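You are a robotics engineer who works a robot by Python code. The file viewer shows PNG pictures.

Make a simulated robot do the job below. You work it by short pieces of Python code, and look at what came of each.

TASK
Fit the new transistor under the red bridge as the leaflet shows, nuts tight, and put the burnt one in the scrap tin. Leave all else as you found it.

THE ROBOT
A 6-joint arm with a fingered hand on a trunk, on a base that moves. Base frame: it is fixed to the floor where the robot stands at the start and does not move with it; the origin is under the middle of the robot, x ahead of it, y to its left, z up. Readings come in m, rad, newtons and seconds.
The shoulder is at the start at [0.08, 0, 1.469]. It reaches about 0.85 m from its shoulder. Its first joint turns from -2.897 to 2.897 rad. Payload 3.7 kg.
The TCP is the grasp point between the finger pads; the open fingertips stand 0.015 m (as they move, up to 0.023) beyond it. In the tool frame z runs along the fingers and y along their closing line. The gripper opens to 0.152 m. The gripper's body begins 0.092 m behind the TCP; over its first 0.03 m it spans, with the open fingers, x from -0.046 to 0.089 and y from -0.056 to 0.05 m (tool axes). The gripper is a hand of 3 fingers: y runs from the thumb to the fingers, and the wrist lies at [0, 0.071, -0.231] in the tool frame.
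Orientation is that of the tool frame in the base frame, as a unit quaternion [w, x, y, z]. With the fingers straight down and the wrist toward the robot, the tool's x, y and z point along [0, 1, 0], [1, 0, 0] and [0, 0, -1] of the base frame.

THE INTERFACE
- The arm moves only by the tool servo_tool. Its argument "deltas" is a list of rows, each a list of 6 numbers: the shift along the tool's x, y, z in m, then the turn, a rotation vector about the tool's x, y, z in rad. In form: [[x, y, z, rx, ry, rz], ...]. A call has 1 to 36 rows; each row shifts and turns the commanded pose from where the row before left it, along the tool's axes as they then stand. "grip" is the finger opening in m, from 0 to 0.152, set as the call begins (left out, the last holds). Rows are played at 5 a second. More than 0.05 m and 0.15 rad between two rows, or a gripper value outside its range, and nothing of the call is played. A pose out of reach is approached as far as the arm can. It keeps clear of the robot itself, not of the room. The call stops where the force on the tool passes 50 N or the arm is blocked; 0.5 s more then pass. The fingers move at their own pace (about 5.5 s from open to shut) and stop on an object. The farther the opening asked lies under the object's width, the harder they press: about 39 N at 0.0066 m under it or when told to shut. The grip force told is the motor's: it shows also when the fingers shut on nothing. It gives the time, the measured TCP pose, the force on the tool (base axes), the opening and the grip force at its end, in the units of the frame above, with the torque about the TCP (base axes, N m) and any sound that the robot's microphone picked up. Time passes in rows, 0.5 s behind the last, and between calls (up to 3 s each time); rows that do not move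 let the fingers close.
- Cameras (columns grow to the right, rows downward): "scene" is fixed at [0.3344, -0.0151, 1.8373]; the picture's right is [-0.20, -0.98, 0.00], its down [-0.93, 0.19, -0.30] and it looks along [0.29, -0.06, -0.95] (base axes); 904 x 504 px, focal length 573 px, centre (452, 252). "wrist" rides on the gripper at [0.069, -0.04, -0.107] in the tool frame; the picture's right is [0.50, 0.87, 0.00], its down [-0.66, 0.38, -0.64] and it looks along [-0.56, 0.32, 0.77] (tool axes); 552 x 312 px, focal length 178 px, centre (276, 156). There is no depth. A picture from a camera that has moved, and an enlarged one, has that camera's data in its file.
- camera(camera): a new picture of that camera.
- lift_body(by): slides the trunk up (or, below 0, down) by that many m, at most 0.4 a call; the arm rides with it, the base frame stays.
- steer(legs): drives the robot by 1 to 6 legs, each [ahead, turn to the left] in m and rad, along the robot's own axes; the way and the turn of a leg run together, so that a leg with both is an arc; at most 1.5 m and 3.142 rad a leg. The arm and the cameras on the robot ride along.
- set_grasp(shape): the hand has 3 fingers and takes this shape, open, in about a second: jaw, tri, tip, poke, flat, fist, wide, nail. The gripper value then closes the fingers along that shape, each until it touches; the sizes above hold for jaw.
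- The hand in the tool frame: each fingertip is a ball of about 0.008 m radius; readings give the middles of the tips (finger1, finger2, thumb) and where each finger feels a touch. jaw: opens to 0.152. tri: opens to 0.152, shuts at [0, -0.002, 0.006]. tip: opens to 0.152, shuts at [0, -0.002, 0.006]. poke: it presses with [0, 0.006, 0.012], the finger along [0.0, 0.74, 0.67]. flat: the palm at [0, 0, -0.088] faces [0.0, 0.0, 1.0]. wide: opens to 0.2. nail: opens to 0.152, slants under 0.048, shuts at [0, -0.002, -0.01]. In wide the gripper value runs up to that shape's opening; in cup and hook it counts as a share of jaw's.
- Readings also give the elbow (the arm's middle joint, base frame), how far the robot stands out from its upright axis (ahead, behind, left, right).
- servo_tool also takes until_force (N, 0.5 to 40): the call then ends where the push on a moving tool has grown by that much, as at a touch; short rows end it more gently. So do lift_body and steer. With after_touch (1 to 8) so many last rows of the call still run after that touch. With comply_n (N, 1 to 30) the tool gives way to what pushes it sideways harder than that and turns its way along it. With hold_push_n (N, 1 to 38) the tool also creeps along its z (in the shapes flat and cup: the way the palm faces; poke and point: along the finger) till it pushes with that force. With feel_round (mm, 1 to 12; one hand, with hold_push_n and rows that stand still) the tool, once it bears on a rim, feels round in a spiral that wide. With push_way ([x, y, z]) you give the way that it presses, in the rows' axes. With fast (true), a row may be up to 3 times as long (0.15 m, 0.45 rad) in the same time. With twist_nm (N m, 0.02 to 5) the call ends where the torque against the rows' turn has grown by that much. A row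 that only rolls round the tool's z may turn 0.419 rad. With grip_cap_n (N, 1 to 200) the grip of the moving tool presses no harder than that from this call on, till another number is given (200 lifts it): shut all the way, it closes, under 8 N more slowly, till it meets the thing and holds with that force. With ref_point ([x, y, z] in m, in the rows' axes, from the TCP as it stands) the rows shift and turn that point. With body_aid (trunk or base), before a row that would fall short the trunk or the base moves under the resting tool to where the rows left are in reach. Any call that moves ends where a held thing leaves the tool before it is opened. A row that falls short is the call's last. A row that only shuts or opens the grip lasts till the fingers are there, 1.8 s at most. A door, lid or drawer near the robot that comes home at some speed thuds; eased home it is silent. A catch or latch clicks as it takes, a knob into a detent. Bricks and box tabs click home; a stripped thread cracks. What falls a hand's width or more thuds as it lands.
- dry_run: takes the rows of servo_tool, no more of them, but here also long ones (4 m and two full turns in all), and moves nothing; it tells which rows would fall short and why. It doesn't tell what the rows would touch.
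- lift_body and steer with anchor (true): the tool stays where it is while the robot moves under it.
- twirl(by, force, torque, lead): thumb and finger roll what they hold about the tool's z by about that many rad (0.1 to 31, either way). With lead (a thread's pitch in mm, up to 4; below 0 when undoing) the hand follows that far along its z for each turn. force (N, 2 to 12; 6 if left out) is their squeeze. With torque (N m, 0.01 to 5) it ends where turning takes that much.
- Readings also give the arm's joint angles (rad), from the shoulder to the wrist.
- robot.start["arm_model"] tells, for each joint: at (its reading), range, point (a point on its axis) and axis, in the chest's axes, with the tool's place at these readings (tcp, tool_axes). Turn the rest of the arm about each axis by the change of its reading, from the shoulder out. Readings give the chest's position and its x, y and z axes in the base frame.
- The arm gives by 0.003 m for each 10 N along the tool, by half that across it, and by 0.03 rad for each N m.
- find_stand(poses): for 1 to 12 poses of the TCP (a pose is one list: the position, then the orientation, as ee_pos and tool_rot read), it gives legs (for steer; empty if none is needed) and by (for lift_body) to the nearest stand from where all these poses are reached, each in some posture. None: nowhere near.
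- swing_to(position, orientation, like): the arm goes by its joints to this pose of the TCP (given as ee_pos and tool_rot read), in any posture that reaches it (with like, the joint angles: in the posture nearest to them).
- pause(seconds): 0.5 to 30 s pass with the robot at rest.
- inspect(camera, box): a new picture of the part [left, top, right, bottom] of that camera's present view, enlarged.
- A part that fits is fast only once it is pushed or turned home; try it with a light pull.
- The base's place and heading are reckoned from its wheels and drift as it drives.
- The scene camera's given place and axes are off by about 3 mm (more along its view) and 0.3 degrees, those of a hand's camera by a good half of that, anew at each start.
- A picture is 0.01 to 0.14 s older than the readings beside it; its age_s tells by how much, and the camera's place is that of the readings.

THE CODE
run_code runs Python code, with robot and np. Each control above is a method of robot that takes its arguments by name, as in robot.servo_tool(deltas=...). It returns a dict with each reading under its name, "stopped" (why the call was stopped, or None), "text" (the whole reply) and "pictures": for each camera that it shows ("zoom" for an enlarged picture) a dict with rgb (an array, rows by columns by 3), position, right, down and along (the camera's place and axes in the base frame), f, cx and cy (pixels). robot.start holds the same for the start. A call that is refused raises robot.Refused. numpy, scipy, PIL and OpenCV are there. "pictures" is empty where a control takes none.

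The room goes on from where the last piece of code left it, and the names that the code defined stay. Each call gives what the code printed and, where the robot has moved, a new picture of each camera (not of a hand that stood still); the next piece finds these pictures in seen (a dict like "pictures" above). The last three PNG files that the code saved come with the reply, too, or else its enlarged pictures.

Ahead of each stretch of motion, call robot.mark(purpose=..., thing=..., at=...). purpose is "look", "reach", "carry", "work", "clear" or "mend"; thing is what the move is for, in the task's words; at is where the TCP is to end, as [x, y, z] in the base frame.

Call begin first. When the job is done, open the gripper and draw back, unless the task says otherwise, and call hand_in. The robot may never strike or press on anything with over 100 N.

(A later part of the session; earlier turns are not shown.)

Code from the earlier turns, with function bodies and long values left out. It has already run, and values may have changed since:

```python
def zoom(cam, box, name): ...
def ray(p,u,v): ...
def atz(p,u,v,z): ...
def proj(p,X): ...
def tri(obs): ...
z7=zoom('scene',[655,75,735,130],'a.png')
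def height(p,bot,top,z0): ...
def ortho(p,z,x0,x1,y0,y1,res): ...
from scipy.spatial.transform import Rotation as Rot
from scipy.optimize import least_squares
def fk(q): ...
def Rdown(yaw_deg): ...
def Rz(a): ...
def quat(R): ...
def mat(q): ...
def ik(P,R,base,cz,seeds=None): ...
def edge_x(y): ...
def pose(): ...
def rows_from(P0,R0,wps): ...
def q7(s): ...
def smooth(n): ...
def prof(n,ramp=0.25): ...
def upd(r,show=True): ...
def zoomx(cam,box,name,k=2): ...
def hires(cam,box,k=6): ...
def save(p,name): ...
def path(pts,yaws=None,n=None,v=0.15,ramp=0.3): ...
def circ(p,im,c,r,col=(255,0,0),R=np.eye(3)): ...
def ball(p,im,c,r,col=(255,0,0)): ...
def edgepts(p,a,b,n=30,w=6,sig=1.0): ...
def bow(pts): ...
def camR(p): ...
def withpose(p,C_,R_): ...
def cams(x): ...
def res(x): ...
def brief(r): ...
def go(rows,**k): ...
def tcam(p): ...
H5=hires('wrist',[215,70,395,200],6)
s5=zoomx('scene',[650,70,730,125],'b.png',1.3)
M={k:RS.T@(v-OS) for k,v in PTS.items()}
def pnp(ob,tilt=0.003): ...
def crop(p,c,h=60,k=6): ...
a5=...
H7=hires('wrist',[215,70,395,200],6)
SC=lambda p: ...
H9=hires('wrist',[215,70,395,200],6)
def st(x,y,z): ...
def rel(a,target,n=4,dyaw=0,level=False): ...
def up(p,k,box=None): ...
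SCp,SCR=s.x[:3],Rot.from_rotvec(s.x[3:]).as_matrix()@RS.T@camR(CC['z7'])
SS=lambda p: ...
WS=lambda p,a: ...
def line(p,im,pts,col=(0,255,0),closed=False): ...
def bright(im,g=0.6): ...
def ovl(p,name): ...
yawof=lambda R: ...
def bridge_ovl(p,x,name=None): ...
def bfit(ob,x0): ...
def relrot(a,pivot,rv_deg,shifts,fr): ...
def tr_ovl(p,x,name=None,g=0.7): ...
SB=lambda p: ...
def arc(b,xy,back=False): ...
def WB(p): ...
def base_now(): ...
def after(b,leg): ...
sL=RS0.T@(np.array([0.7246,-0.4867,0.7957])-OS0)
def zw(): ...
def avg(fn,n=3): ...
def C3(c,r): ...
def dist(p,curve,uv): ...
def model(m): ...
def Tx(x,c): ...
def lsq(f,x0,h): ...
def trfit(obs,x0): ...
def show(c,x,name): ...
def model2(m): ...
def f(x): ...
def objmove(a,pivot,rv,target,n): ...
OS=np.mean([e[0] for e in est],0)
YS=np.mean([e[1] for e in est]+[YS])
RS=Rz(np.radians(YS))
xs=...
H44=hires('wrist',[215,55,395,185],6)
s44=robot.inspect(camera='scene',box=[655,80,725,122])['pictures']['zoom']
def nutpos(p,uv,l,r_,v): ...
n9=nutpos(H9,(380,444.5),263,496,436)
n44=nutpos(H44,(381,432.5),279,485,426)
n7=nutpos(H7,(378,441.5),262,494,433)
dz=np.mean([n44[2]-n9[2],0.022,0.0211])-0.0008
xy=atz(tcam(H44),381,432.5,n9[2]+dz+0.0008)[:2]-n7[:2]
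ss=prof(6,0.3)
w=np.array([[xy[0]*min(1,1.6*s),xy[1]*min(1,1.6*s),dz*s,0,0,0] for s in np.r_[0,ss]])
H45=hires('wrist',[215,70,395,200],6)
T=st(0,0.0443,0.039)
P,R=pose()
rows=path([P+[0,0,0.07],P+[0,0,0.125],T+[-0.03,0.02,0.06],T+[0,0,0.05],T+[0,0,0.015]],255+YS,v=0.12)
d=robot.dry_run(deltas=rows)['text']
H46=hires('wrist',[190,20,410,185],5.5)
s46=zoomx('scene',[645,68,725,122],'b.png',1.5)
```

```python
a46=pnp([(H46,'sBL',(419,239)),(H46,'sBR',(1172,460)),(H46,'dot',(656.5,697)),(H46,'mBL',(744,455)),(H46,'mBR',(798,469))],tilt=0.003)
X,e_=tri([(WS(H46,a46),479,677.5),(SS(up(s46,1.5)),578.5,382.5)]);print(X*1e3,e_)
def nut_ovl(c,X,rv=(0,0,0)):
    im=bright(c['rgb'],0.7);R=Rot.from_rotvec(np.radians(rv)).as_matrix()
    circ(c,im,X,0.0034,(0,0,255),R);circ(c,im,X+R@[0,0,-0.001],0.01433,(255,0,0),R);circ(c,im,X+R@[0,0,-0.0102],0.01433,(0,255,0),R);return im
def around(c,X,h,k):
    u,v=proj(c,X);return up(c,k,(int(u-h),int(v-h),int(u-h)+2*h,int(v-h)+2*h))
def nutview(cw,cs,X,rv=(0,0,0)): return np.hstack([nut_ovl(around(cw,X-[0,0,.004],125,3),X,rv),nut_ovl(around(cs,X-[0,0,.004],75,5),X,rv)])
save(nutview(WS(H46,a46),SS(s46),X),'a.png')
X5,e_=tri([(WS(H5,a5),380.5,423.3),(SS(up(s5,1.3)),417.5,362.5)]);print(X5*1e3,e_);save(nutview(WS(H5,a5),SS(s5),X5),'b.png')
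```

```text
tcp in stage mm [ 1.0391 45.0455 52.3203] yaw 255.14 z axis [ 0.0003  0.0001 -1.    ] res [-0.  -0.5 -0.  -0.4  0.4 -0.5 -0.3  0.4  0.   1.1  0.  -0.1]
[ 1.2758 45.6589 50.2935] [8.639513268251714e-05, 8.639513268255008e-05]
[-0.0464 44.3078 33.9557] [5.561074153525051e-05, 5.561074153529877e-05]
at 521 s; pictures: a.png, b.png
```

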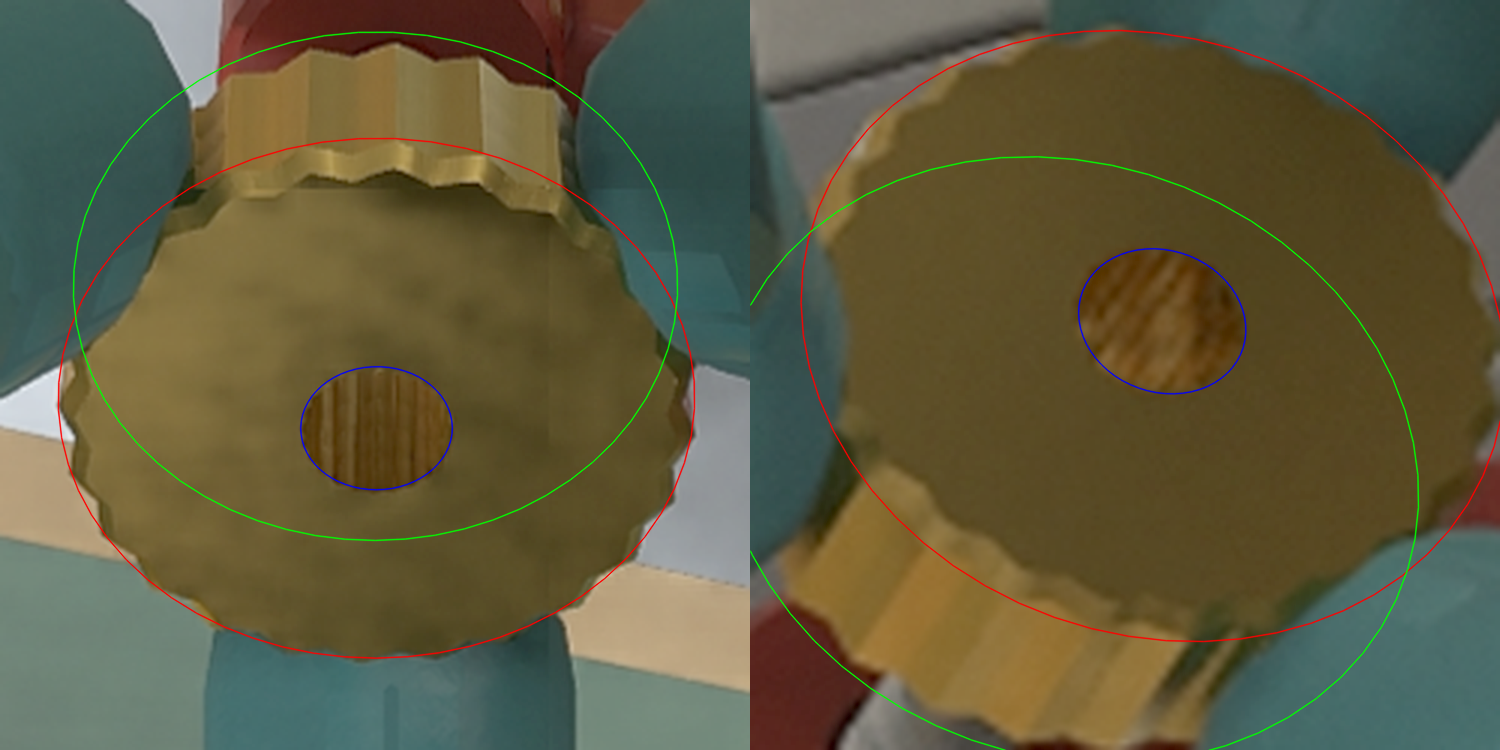

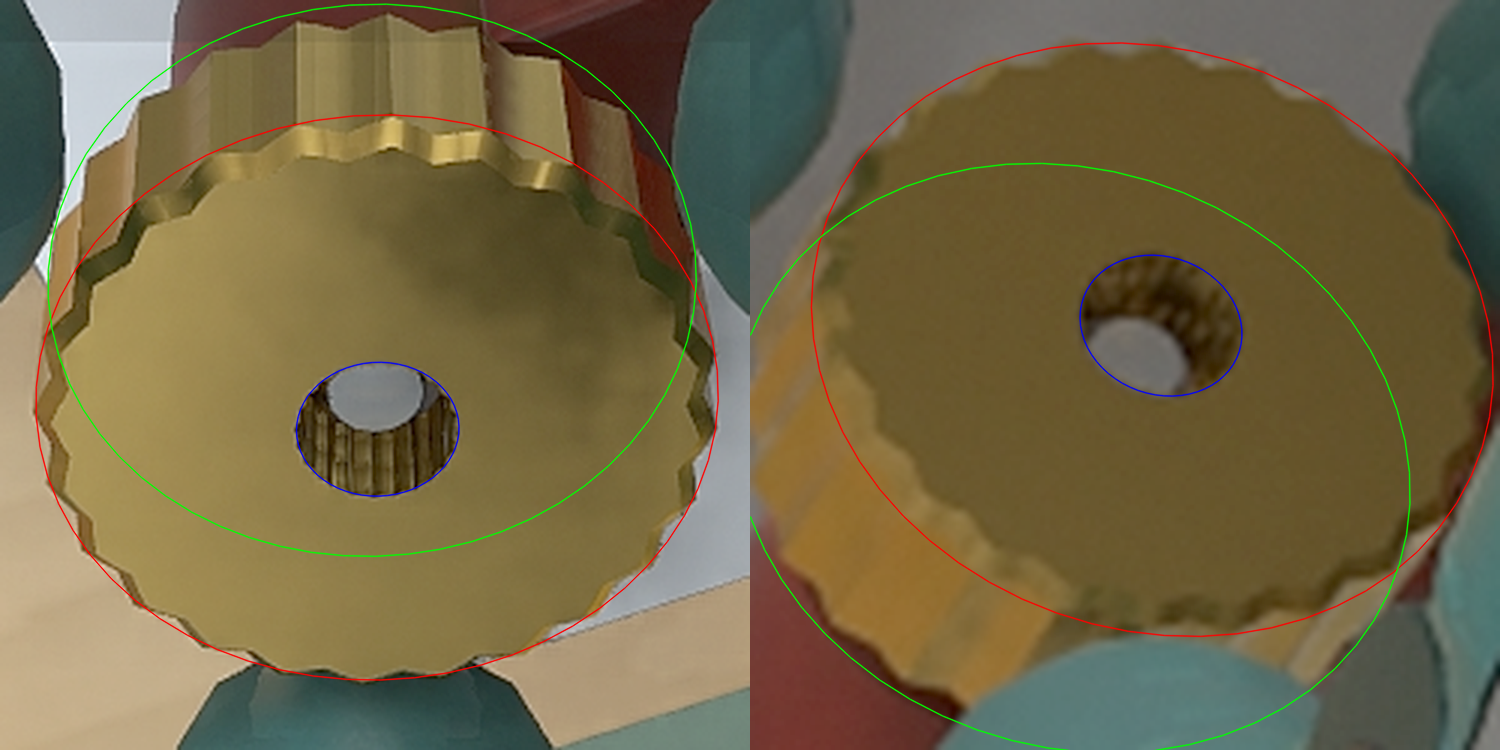

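```python
def seat(a,X,y):
    d=np.array([0,y])-X[:2];zz=[0.049,0.048,0.0465,0.045,0.043,0.041,0.039,0.0375,0.0365,0.0355,0.0345,0.0335];fr=[0.6]+[1]*11
    return relrot(a,X,[0,0,0],[[d[0]*k,d[1]*k,min(0,z-X[2])] for z,k in zip(zz,fr)],fr)
r=go(seat(a46,X,0.0443),until_force=3)
H47=hires('wrist',[190,20,410,185],5.5);save(H47,'a.png')
s47=zoomx('scene',[645,68,725,122],'b.png',1.5)
```

```text
t 524.1 stop stopped in row 12: the force on the tool changed by as much as was asked; the commanded pose now lies on the row's line, as far along as the tool got pos [0.8248, -0.6022, 0.8684] yaw 257.0 F [0.9, 0.6, 1.6] T [0.02, 0.0, -0.01] w 0.0231 ff 8.0 
 tips [[0.0164, 0.0084, 0.0061], [-0.0171, 0.0099, 0.0064], [0.0003, -0.0203, 0.0058]] q [-0.527, 0.806, 0.0, 0.96, 0.712, -1.768, 1.641]
  > touch: [[0.0116, 0.006, 0.0063], [-0.0119, 0.0068, 0.0065], [-0.0005, -0.0144, 0.0065]]
  > joints allow a turn about the tool's z of: [1.396, -0.524]
  > stopped in row 12: the force on the tool changed by as much as was asked; the commanded pose now lies on the row's line, as far along as the tool got
at 524 s; pictures: scene, wrist, a.png, b.png
```

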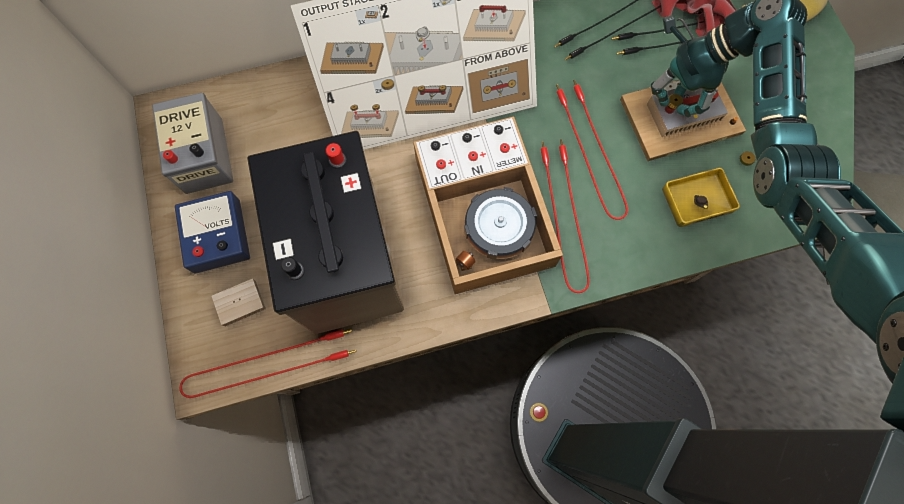

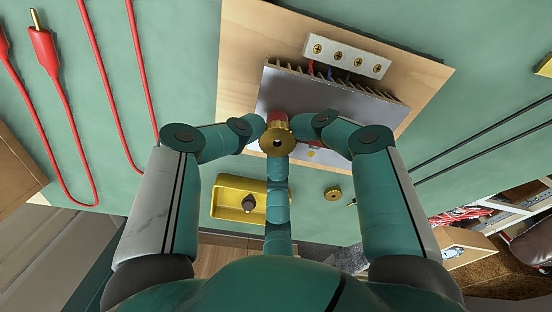

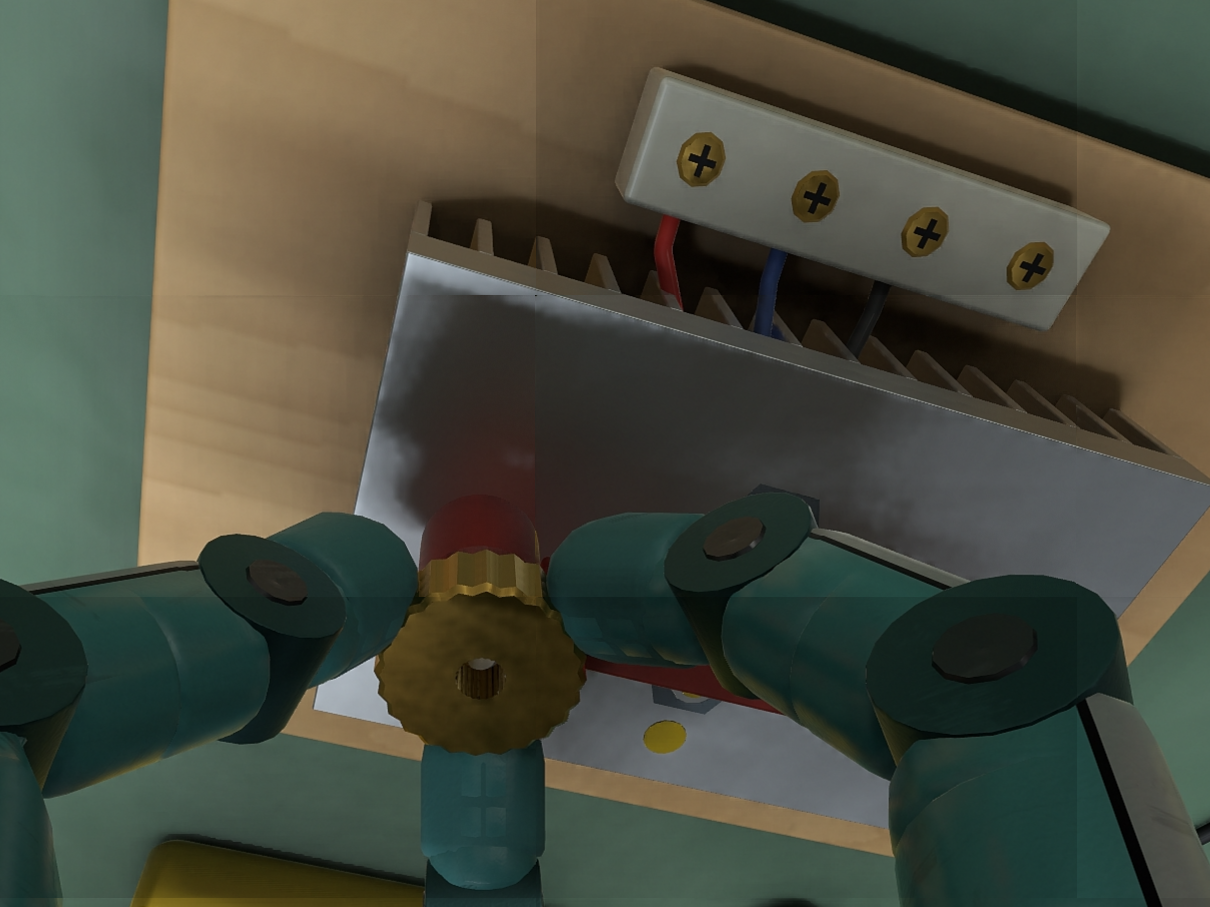

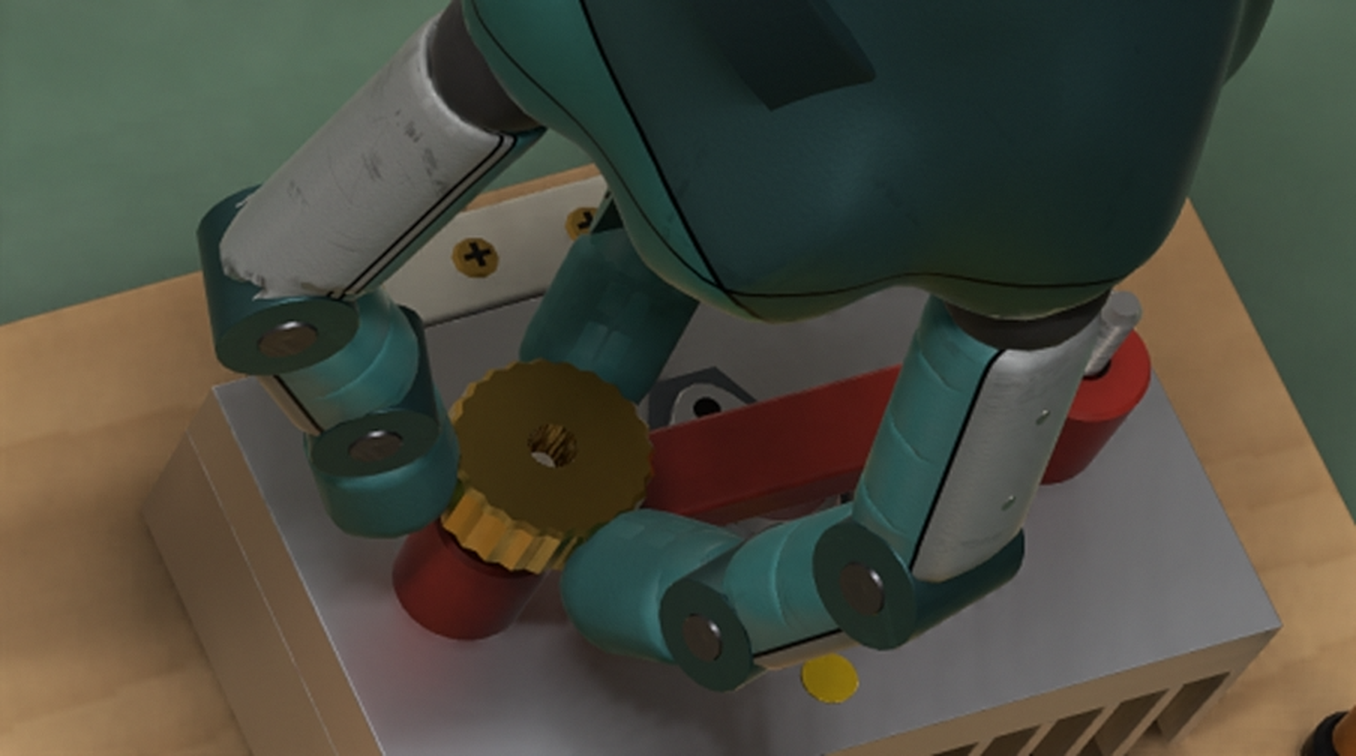

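```python
def nut_h(c,uv,y):
    o,d=ray(c,*uv);t=((np.array([0,y])-o[:2])@d[:2])/(d[:2]@d[:2]);return (o+t*d)*1e3
print(nut_h(SS(up(s47,1.5)),(553,445.5),0.0443),nut_h(SS(z7),(273.5,235.5),0.0443))
robot.mark(purpose='work',thing='left nut',at=[*map(float,st(0,0.0443,0.035))])
r=upd(robot.twirl(by=25,force=8,lead=1.0,torque=0.15),False);brief(r)
H48=hires('wrist',[190,20,410,185],5.5);save(H48,'a.png')
s48=zoomx('scene',[645,68,725,122],'b.png',1.5)
```

```text
[-0.0045 44.2965 35.9856] [-0.0544 44.2578 32.982 ]
t 586.7 stop the twist at the wrist rose to the torque asked for pos [0.8267, -0.6021, 0.8652] yaw 231.8 F [-0.2, -0.6, -0.4] T [0.01, 0.04, 0.02] w 0.0321 ff 0.0 
 tips [[0.0199, 0.0113, 0.0059], [-0.0219, 0.0125, 0.0071], [0.0004, -0.0226, 0.0044]] q [-0.532, 0.698, 0.0, 1.161, 0.654, -1.573, 2.046]
  > mean force: [0.99, 0.36, -0.23]
  > fingers rolled: 9.477
  > strokes: 11
  > stopped: the twist at the wrist rose to the torque asked for
at 587 s; pictures: scene, wrist, a.png, b.png
```

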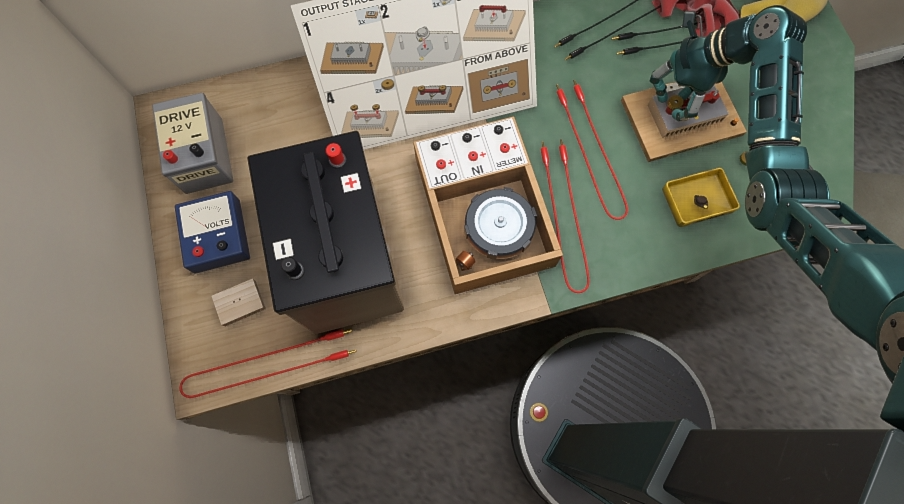

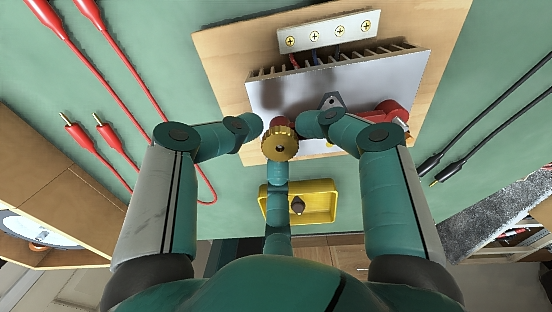

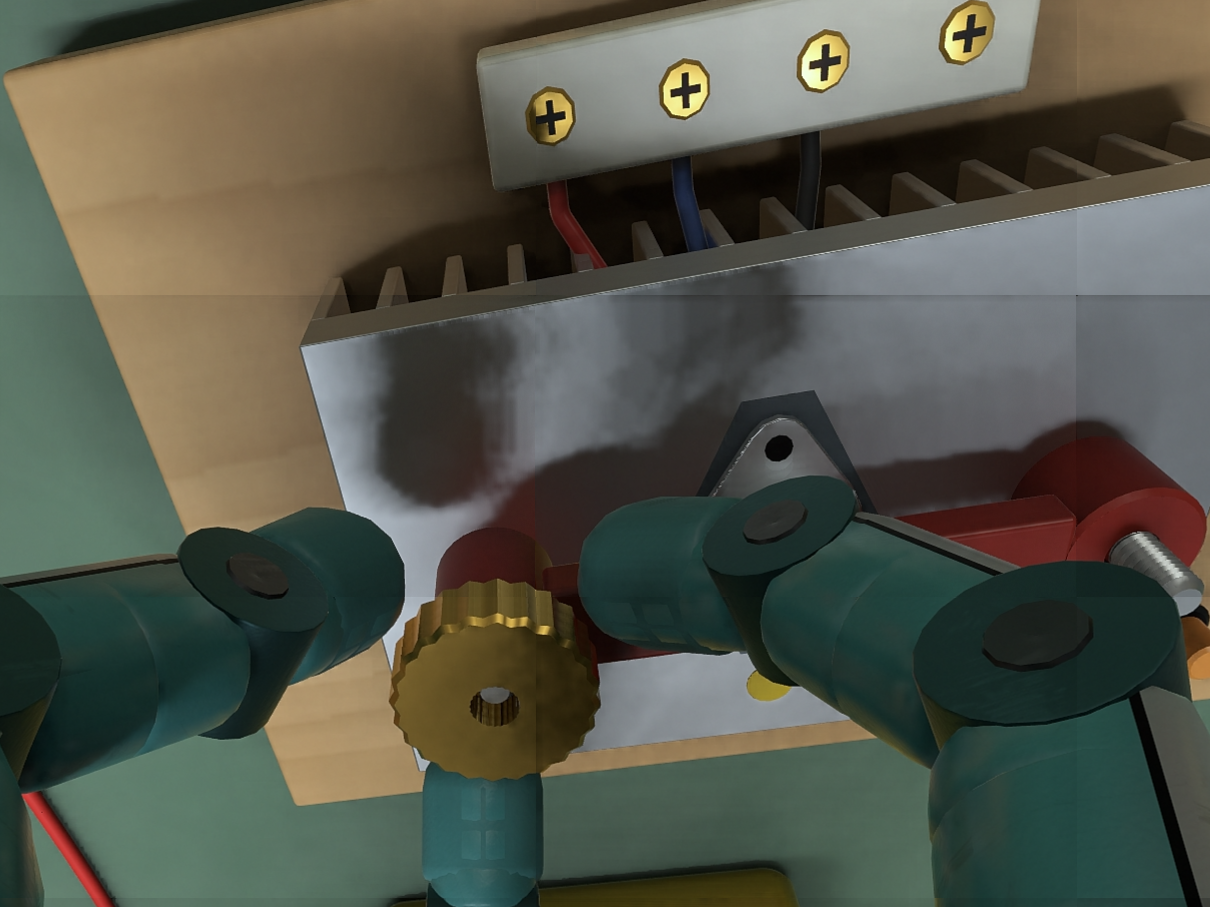

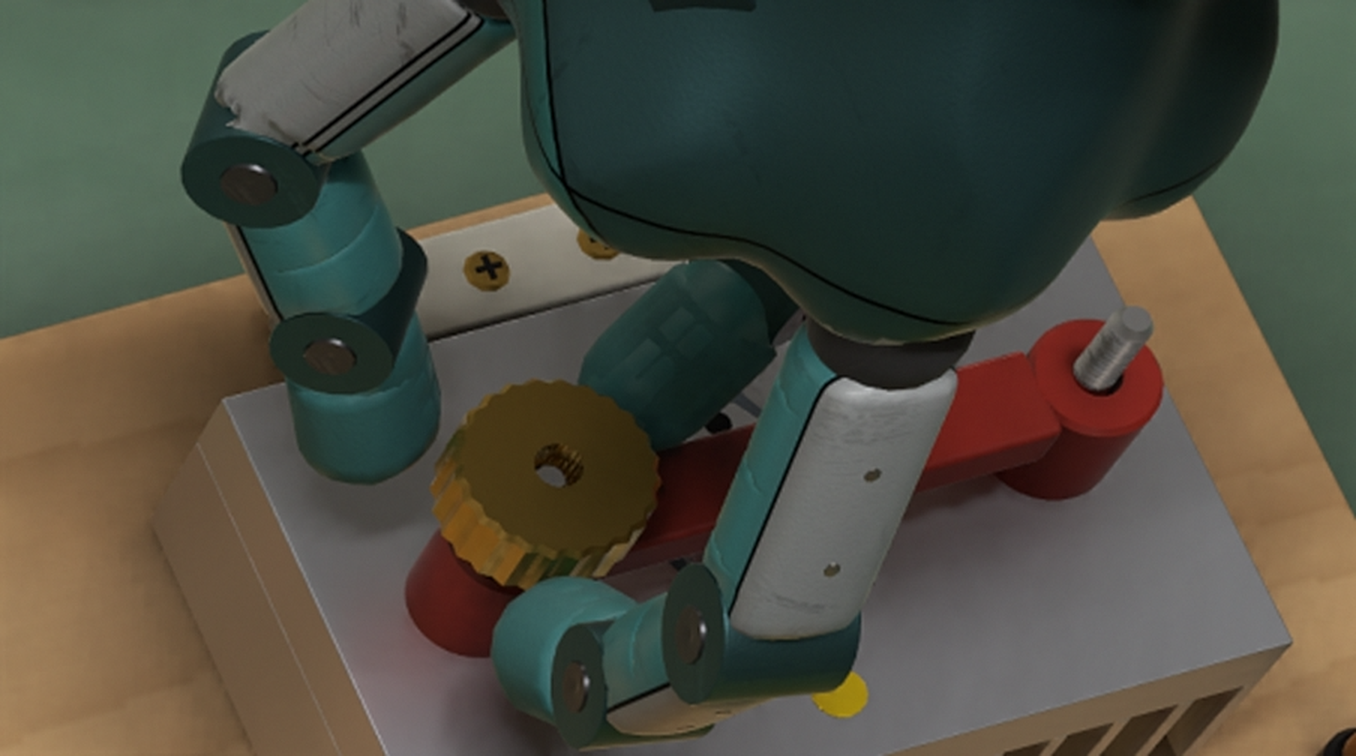

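```python
a48=pnp([(H48,'sBL',(301,347)),(H48,'sFL',(419,771)),(H48,'mBL',(741,402)),(H48,'mBR',(814,390)),(H48,'studR',(1187,601)),(H48,'dot',(770,684))],tilt=0.01)
P,R=pose();print('by readings',RS.T@(P-OS)*1e3,(RS.T@R)[:,2],yawof(R)-YS)
SCp0,SCR0=SCp.copy(),SCR.copy()
def scfit(p,ob):
    global SCp,SCR
    def cam(x): return withpose(p,Rz(-x[2])@(SCp0-[x[0],x[1],0]),Rz(-x[2])@SCR0)
    s=least_squares(lambda x:np.concatenate([proj(cam(x),M[k])-np.array(uv) for k,uv in ob]),[0,0,0],x_scale=1e-3)
    c=cam(s.x);SCp,SCR=c['position'],camR(c);print('board shift mm',s.x[:2]*1e3,'deg',np.degrees(s.x[2]),np.round(s.fun,1))
U48=up(s48,1.5);scfit(U48,[('sBL',(223,398)),('sFR',(1291,643)),('studR',(1133,324)),('dot',(839,692))])
print(nut_h(SS(U48),(559,466),0.0443),tri([(WS(H48,a48),494.5,706),(SS(U48),559,466)]))
print(nutpos(H48,(494.5,706),389,601,698),nutpos(H47,(480.5,678),375,586,670))
save(np.hstack([up(H48,3,(380,480,680,780))['rgb'],up(s48,4.5,(290,160,490,360))['rgb']]),'a.png')
```

```text
tcp in stage mm [ 2.9478 45.2097 34.2704] yaw 230.09 z axis [-0.0012  0.0205 -0.9998] res [-1.1 -1.   0.8  1.   0.8  0.4  0.1  0.7 -0.8  0.   0.7 -1.1  0.7 -0.7]
by readings [ 2.4355 44.5263 34.7646] [-0.0076  0.0136 -0.9999] 229.8200012393575
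board shift mm [-2.5576 -0.1523] deg -0.3119425561892849 [ 0.4  1.2 -0.9  0.9  2.4 -2.7 -2.   0.5]
[-0.2551 44.1011 34.5919] (array([-0.0002,  0.0441,  0.0344]), [5.225145940500555e-05, 5.225145940507615e-05])
[-0.0016  0.0028 -0.0003] [-0.0003 -0.0001  0.0027]
at 587 s; pictures: a.png
```

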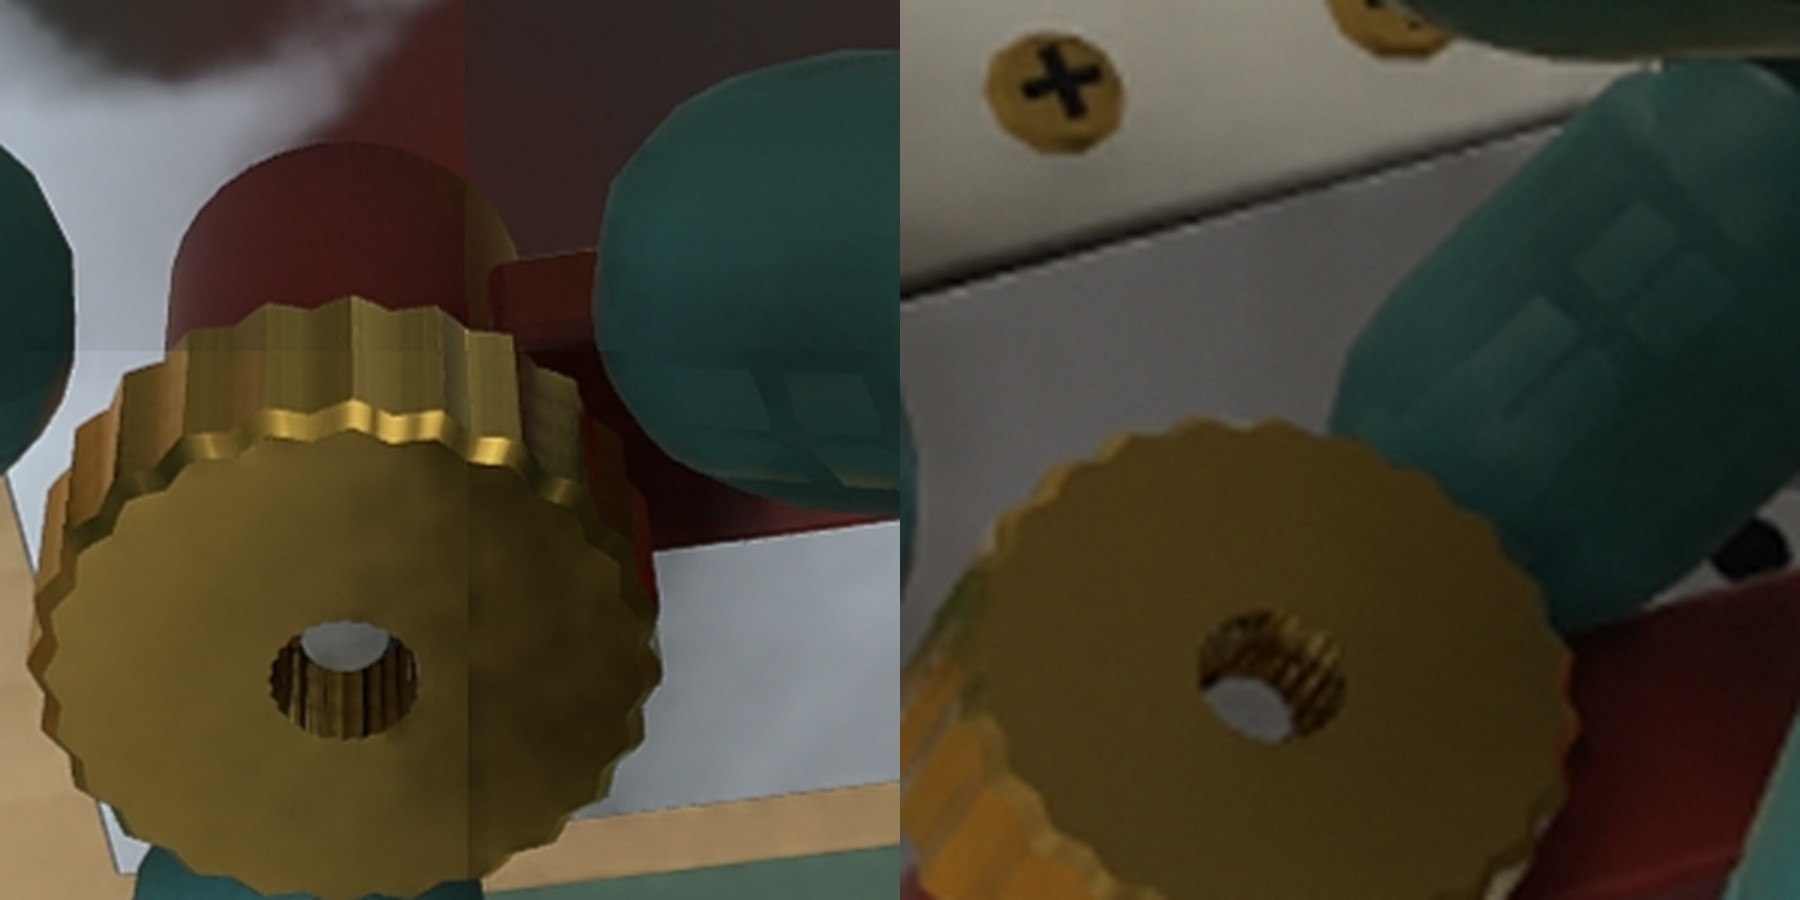

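```python
OS=OS+RS@np.array([-0.0026,-0.00015,0]);YS-=0.3;RS=Rz(np.radians(YS))
robot.mark(purpose='mend',thing='left nut',at=[*map(float,st(0,0.0443,0.0378))])
r=go(relrot(a48,a48[0],np.degrees([-0.017,-0.004,0]),[np.array([-0.0030,-0.0009,0.0035])*k for k in (0.5,1)],[0.5,1]))
Hq=hires('wrist',[240,110,320,170],6);save(up(Hq,2),'a.png')
```

```text
t 587.5 stop None pos [0.8237, -0.6017, 0.8687] yaw 231.7 F [0.0, 0.2, -0.2] T [-0.01, 0.02, -0.01] w 0.0319 ff 0.0 
 tips [[0.0213, 0.012, 0.0062], [-0.0219, 0.0125, 0.0071], [0.0, -0.0242, 0.0053]] q [-0.536, 0.684, 0.0, 1.208, 0.642, -1.59, 2.059]
  > joints allow a turn about the tool's z of: [0.873, -1.047]
at 588 s; pictures: scene, wrist, a.png
```

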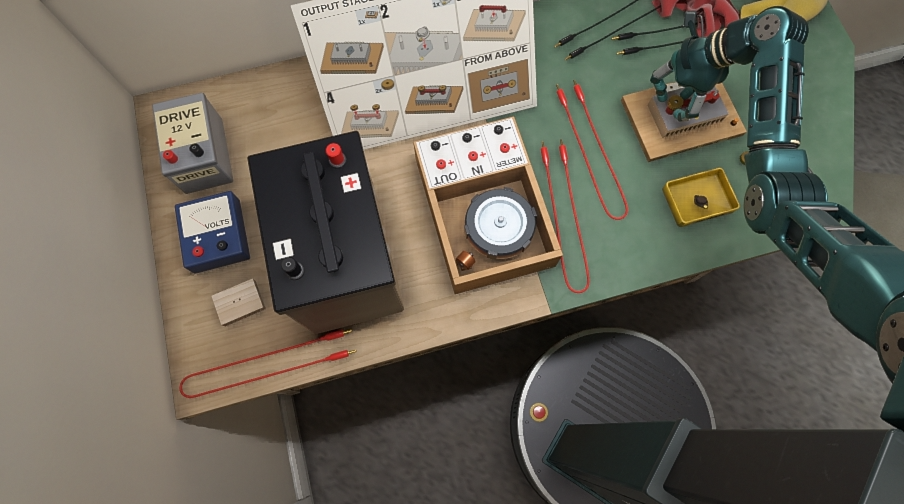

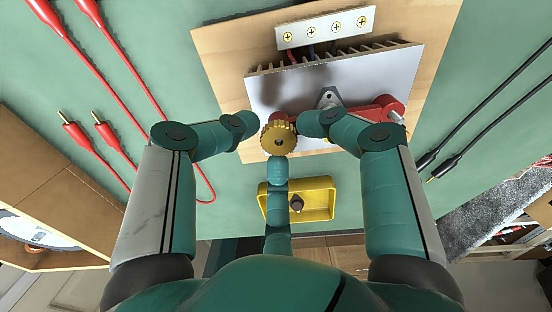

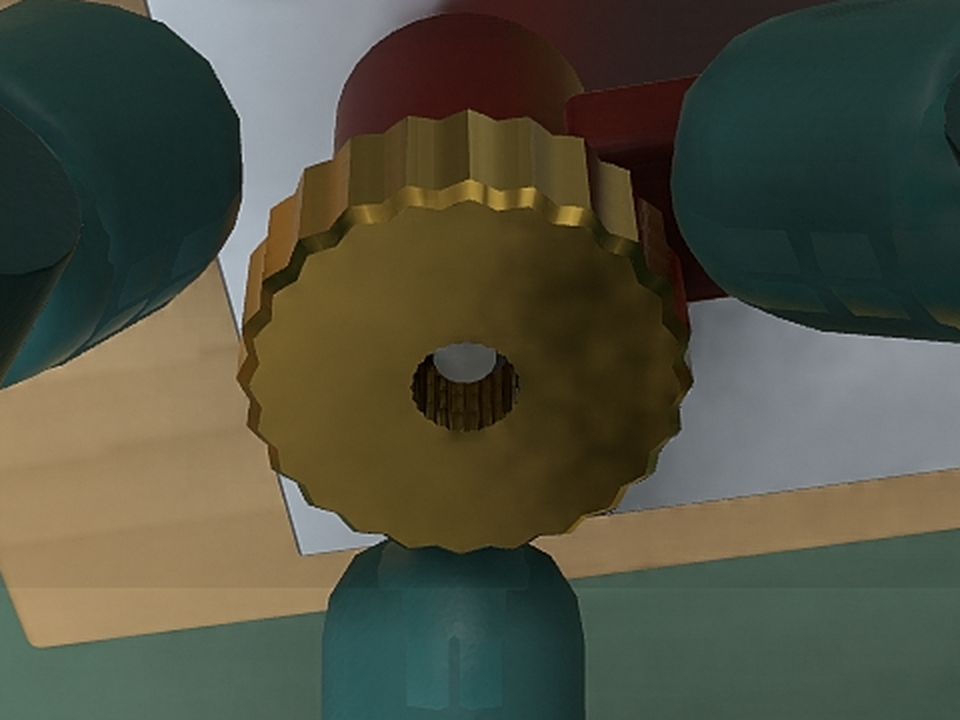

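```python
print(nutpos(up(Hq,2),(465,387),237,693,376))
robot.mark(purpose='work',thing='left nut',at=[*map(float,st(0,0.0443,0.0365))])
for i in range(2):
    r=upd(robot.twirl(by=14,force=8,lead=0.8,torque=0.15),False);brief(r)
    if r['stopped'] or r['ee_pos'][2]<0.8658: break
H49=hires('wrist',[190,20,410,185],5.5);save(H49,'a.png')
s49=zoomx('scene',[645,68,725,122],'b.png',1.5)
```

```text
[0.0002 0.0008 0.0039]
t 682.5 stop the grip shut on nothing pos [0.8221, -0.6029, 0.864] yaw 233.1 F [-0.6, 1.7, 0.1] T [0.02, -0.01, 0.01] w 0.0003 ff 4.1 
 tips [[0.0081, 0.0042, 0.0066], [-0.0058, 0.0036, 0.007], [0.0004, -0.0074, 0.007]] q [-0.557, 0.7, 0.0, 1.166, 0.593, -1.597, 2.044]
  > mean force: [-1.1, 1.44, 0.15]
  > fingers rolled: 9.721
  > strokes: 12
  > stopped: the grip shut on nothing
at 683 s; pictures: scene, wrist, a.png, b.png
```

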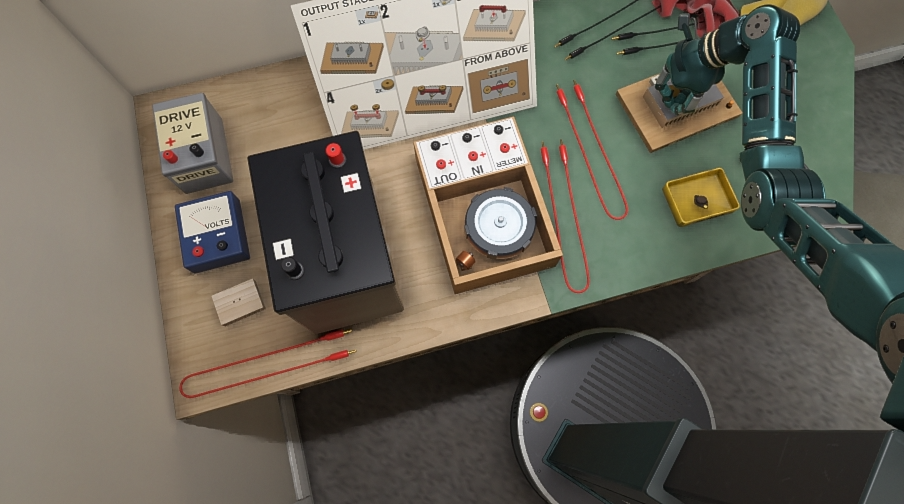

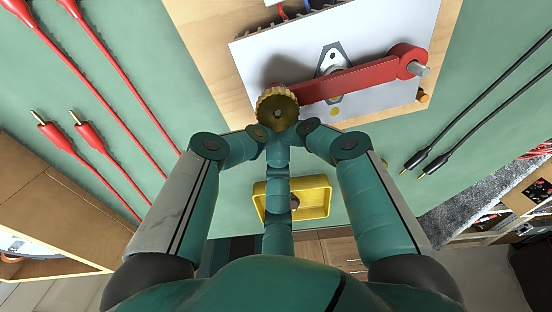

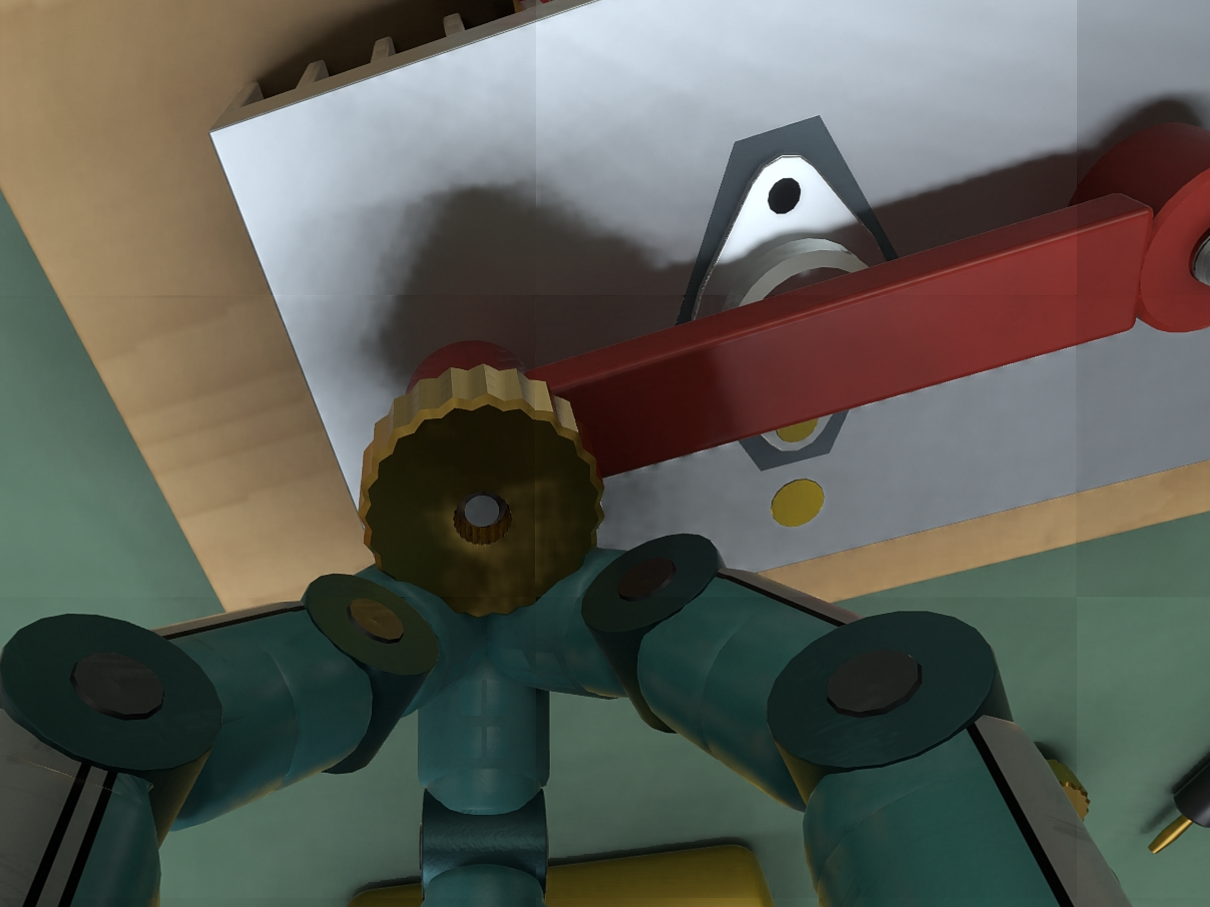

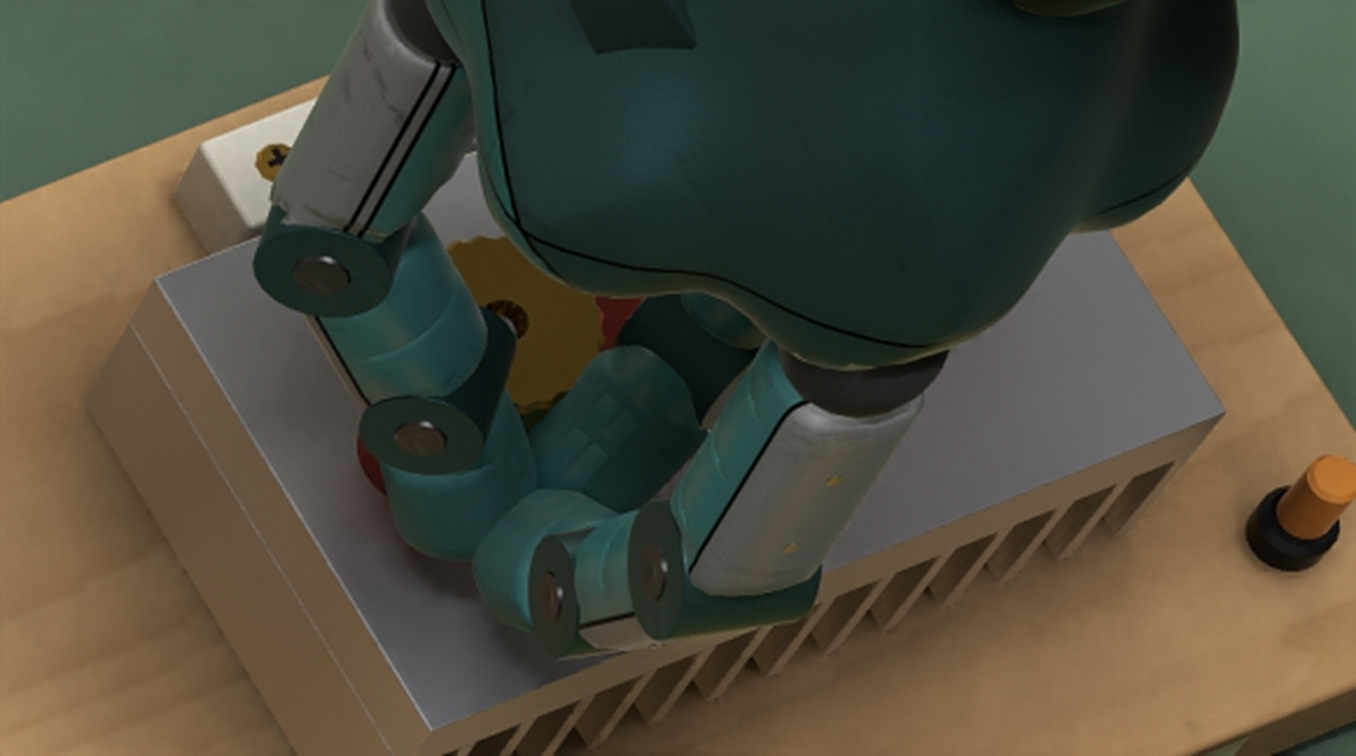

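```python
U49=up(s49,1.5);scfit(U49,[('sBL',(157,280)),('sFR',(1224,411)),('sFL',(431,731))])
a49=pnp([(H49,'sBL',(209,132)),(H49,'mBL',(735,142)),(H49,'mBR',(820,115)),(H49,'dot',(797.5,502.5)),(H49,'mFL',(761,471)),(H49,'mFR',(830,453))],tilt=0.01)
P,R=pose();YS=yawof(R)-yawof(a49[1]);RS=Rz(np.radians(YS));OS=P-RS@a49[0];print(OS,YS,(RS.T@R)[:,2])
print(nut_h(SS(U49),(504,321),0.0443),nut_h(WS(H49,a49),(482.5,518.5),0.0443))
print(np.array(nutpos(H49,(482.5,518.5),359,606,512))*1e3)
zoomx('scene',[600,50,770,170],'a.png',1.5);
```

```text
board shift mm [26.6506 -2.8139] deg 6.563897186340843 [-1.6 -0.5  0.1  0.9  1.5 -0.4]
tcp in stage mm [-24.5962  50.5899  32.4854] yaw 224.71 z axis [-0.0371 -0.0332 -0.9988] res [-0.5 -0.4  0.2  0.3 -0.5  0.8  0.4  0.2  0.8 -0.6 -0.2 -0.5  0.1 -0.2]
[ 0.8538 -0.6493  0.8315] 8.425661280273488 [-0.0395 -0.0338 -0.9986]
[-0.0123 44.2922 33.1843] [-0.0384 44.0753 33.0844]
[ 21.9421 -12.8473  -1.381 ]
at 683 s; pictures: a.png
```

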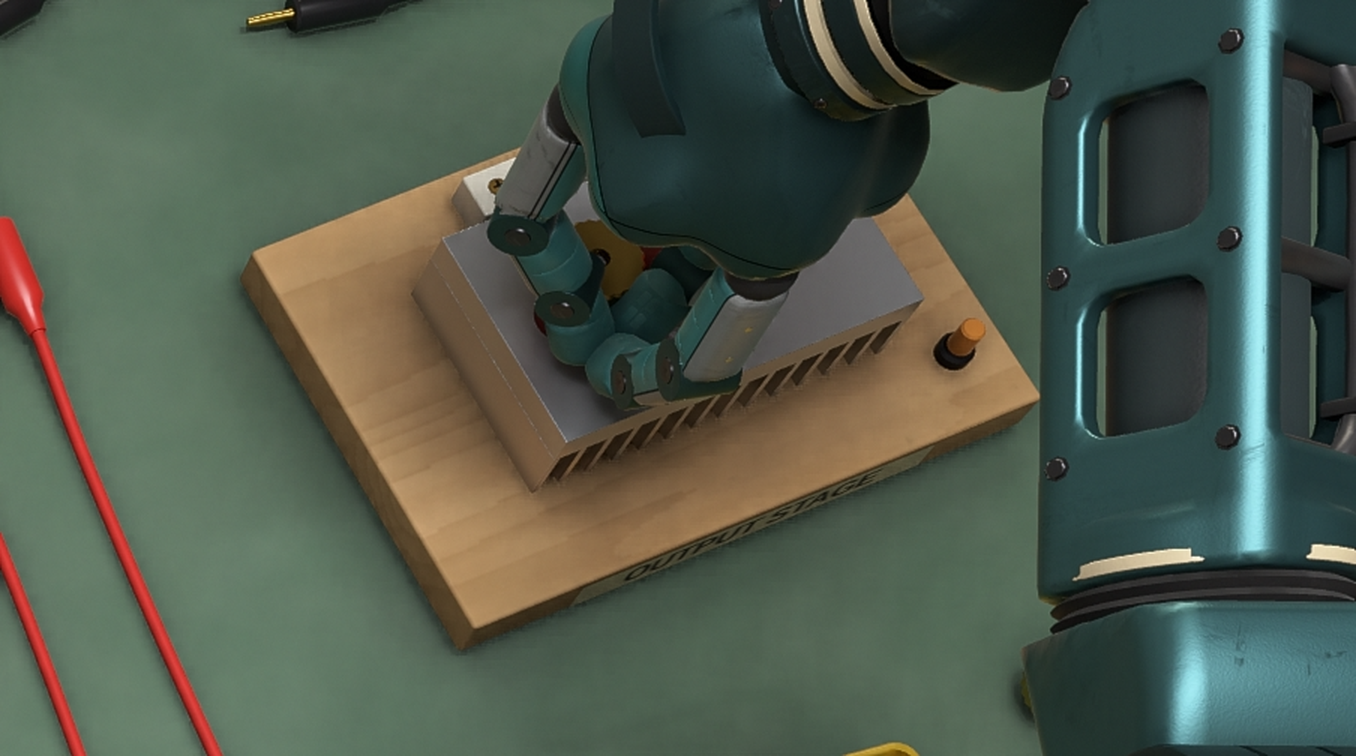

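```python
T=st(0,0.0443,0.0365)
robot.mark(purpose='mend',thing='left nut',at=[*map(float,T)])
r=go(relrot(a49,a49[0],[0,0,0],[[-0.002,0.0005,0.002],[-0.003,0.0007,0.008],[-0.003,0.0007,0.016],[-0.003,0.0007,0.022]],[0]*4),until_force=6)
if r['stopped'] is None:
    rows=path([T+[0,0,0.019]],250,n=8);d=robot.dry_run(deltas=rows)['text'];print(d)
    if d.startswith('every'): r=go(rows,grip=0.038)
H50=hires('wrist',[190,20,410,185],5.5);save(H50,'a.png')
```

```text
t 684.0 stop None pos [0.8188, -0.6025, 0.8867] yaw 233.1 F [0.5, -0.8, -0.2] T [0.03, 0.03, 0.0] w 0.0003 ff 2.9 
 tips [[0.0079, 0.0043, 0.0069], [-0.0058, 0.0036, 0.007], [0.0004, -0.0074, 0.007]] q [-0.555, 0.707, 0.0, 1.241, 0.597, -1.663, 2.087]
  > joints allow a turn about the tool's z of: [0.873, -1.047]
every row is in reach
fingertips at the last pose, as now bent (base frame): [[0.854, -0.612, 0.88], [0.841, -0.607, 0.879], [0.85, -0.598, 0.879]]
t 686.0 stop None pos [0.8468, -0.6056, 0.8855] yaw 250.0 F [-0.3, -0.1, -0.4] T [0.01, 0.03, -0.01] w 0.0388 ff 0.1 
 tips [[0.0239, 0.0142, 0.0059], [-0.0241, 0.0142, 0.0052], [0.0006, -0.0274, 0.0054]] q [-0.538, 0.878, 0.0, 0.881, 0.698, -1.679, 1.737]
  > joints allow a turn about the tool's z of: [1.222, -0.349]
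at 686 s; pictures: scene, wrist, a.png
```

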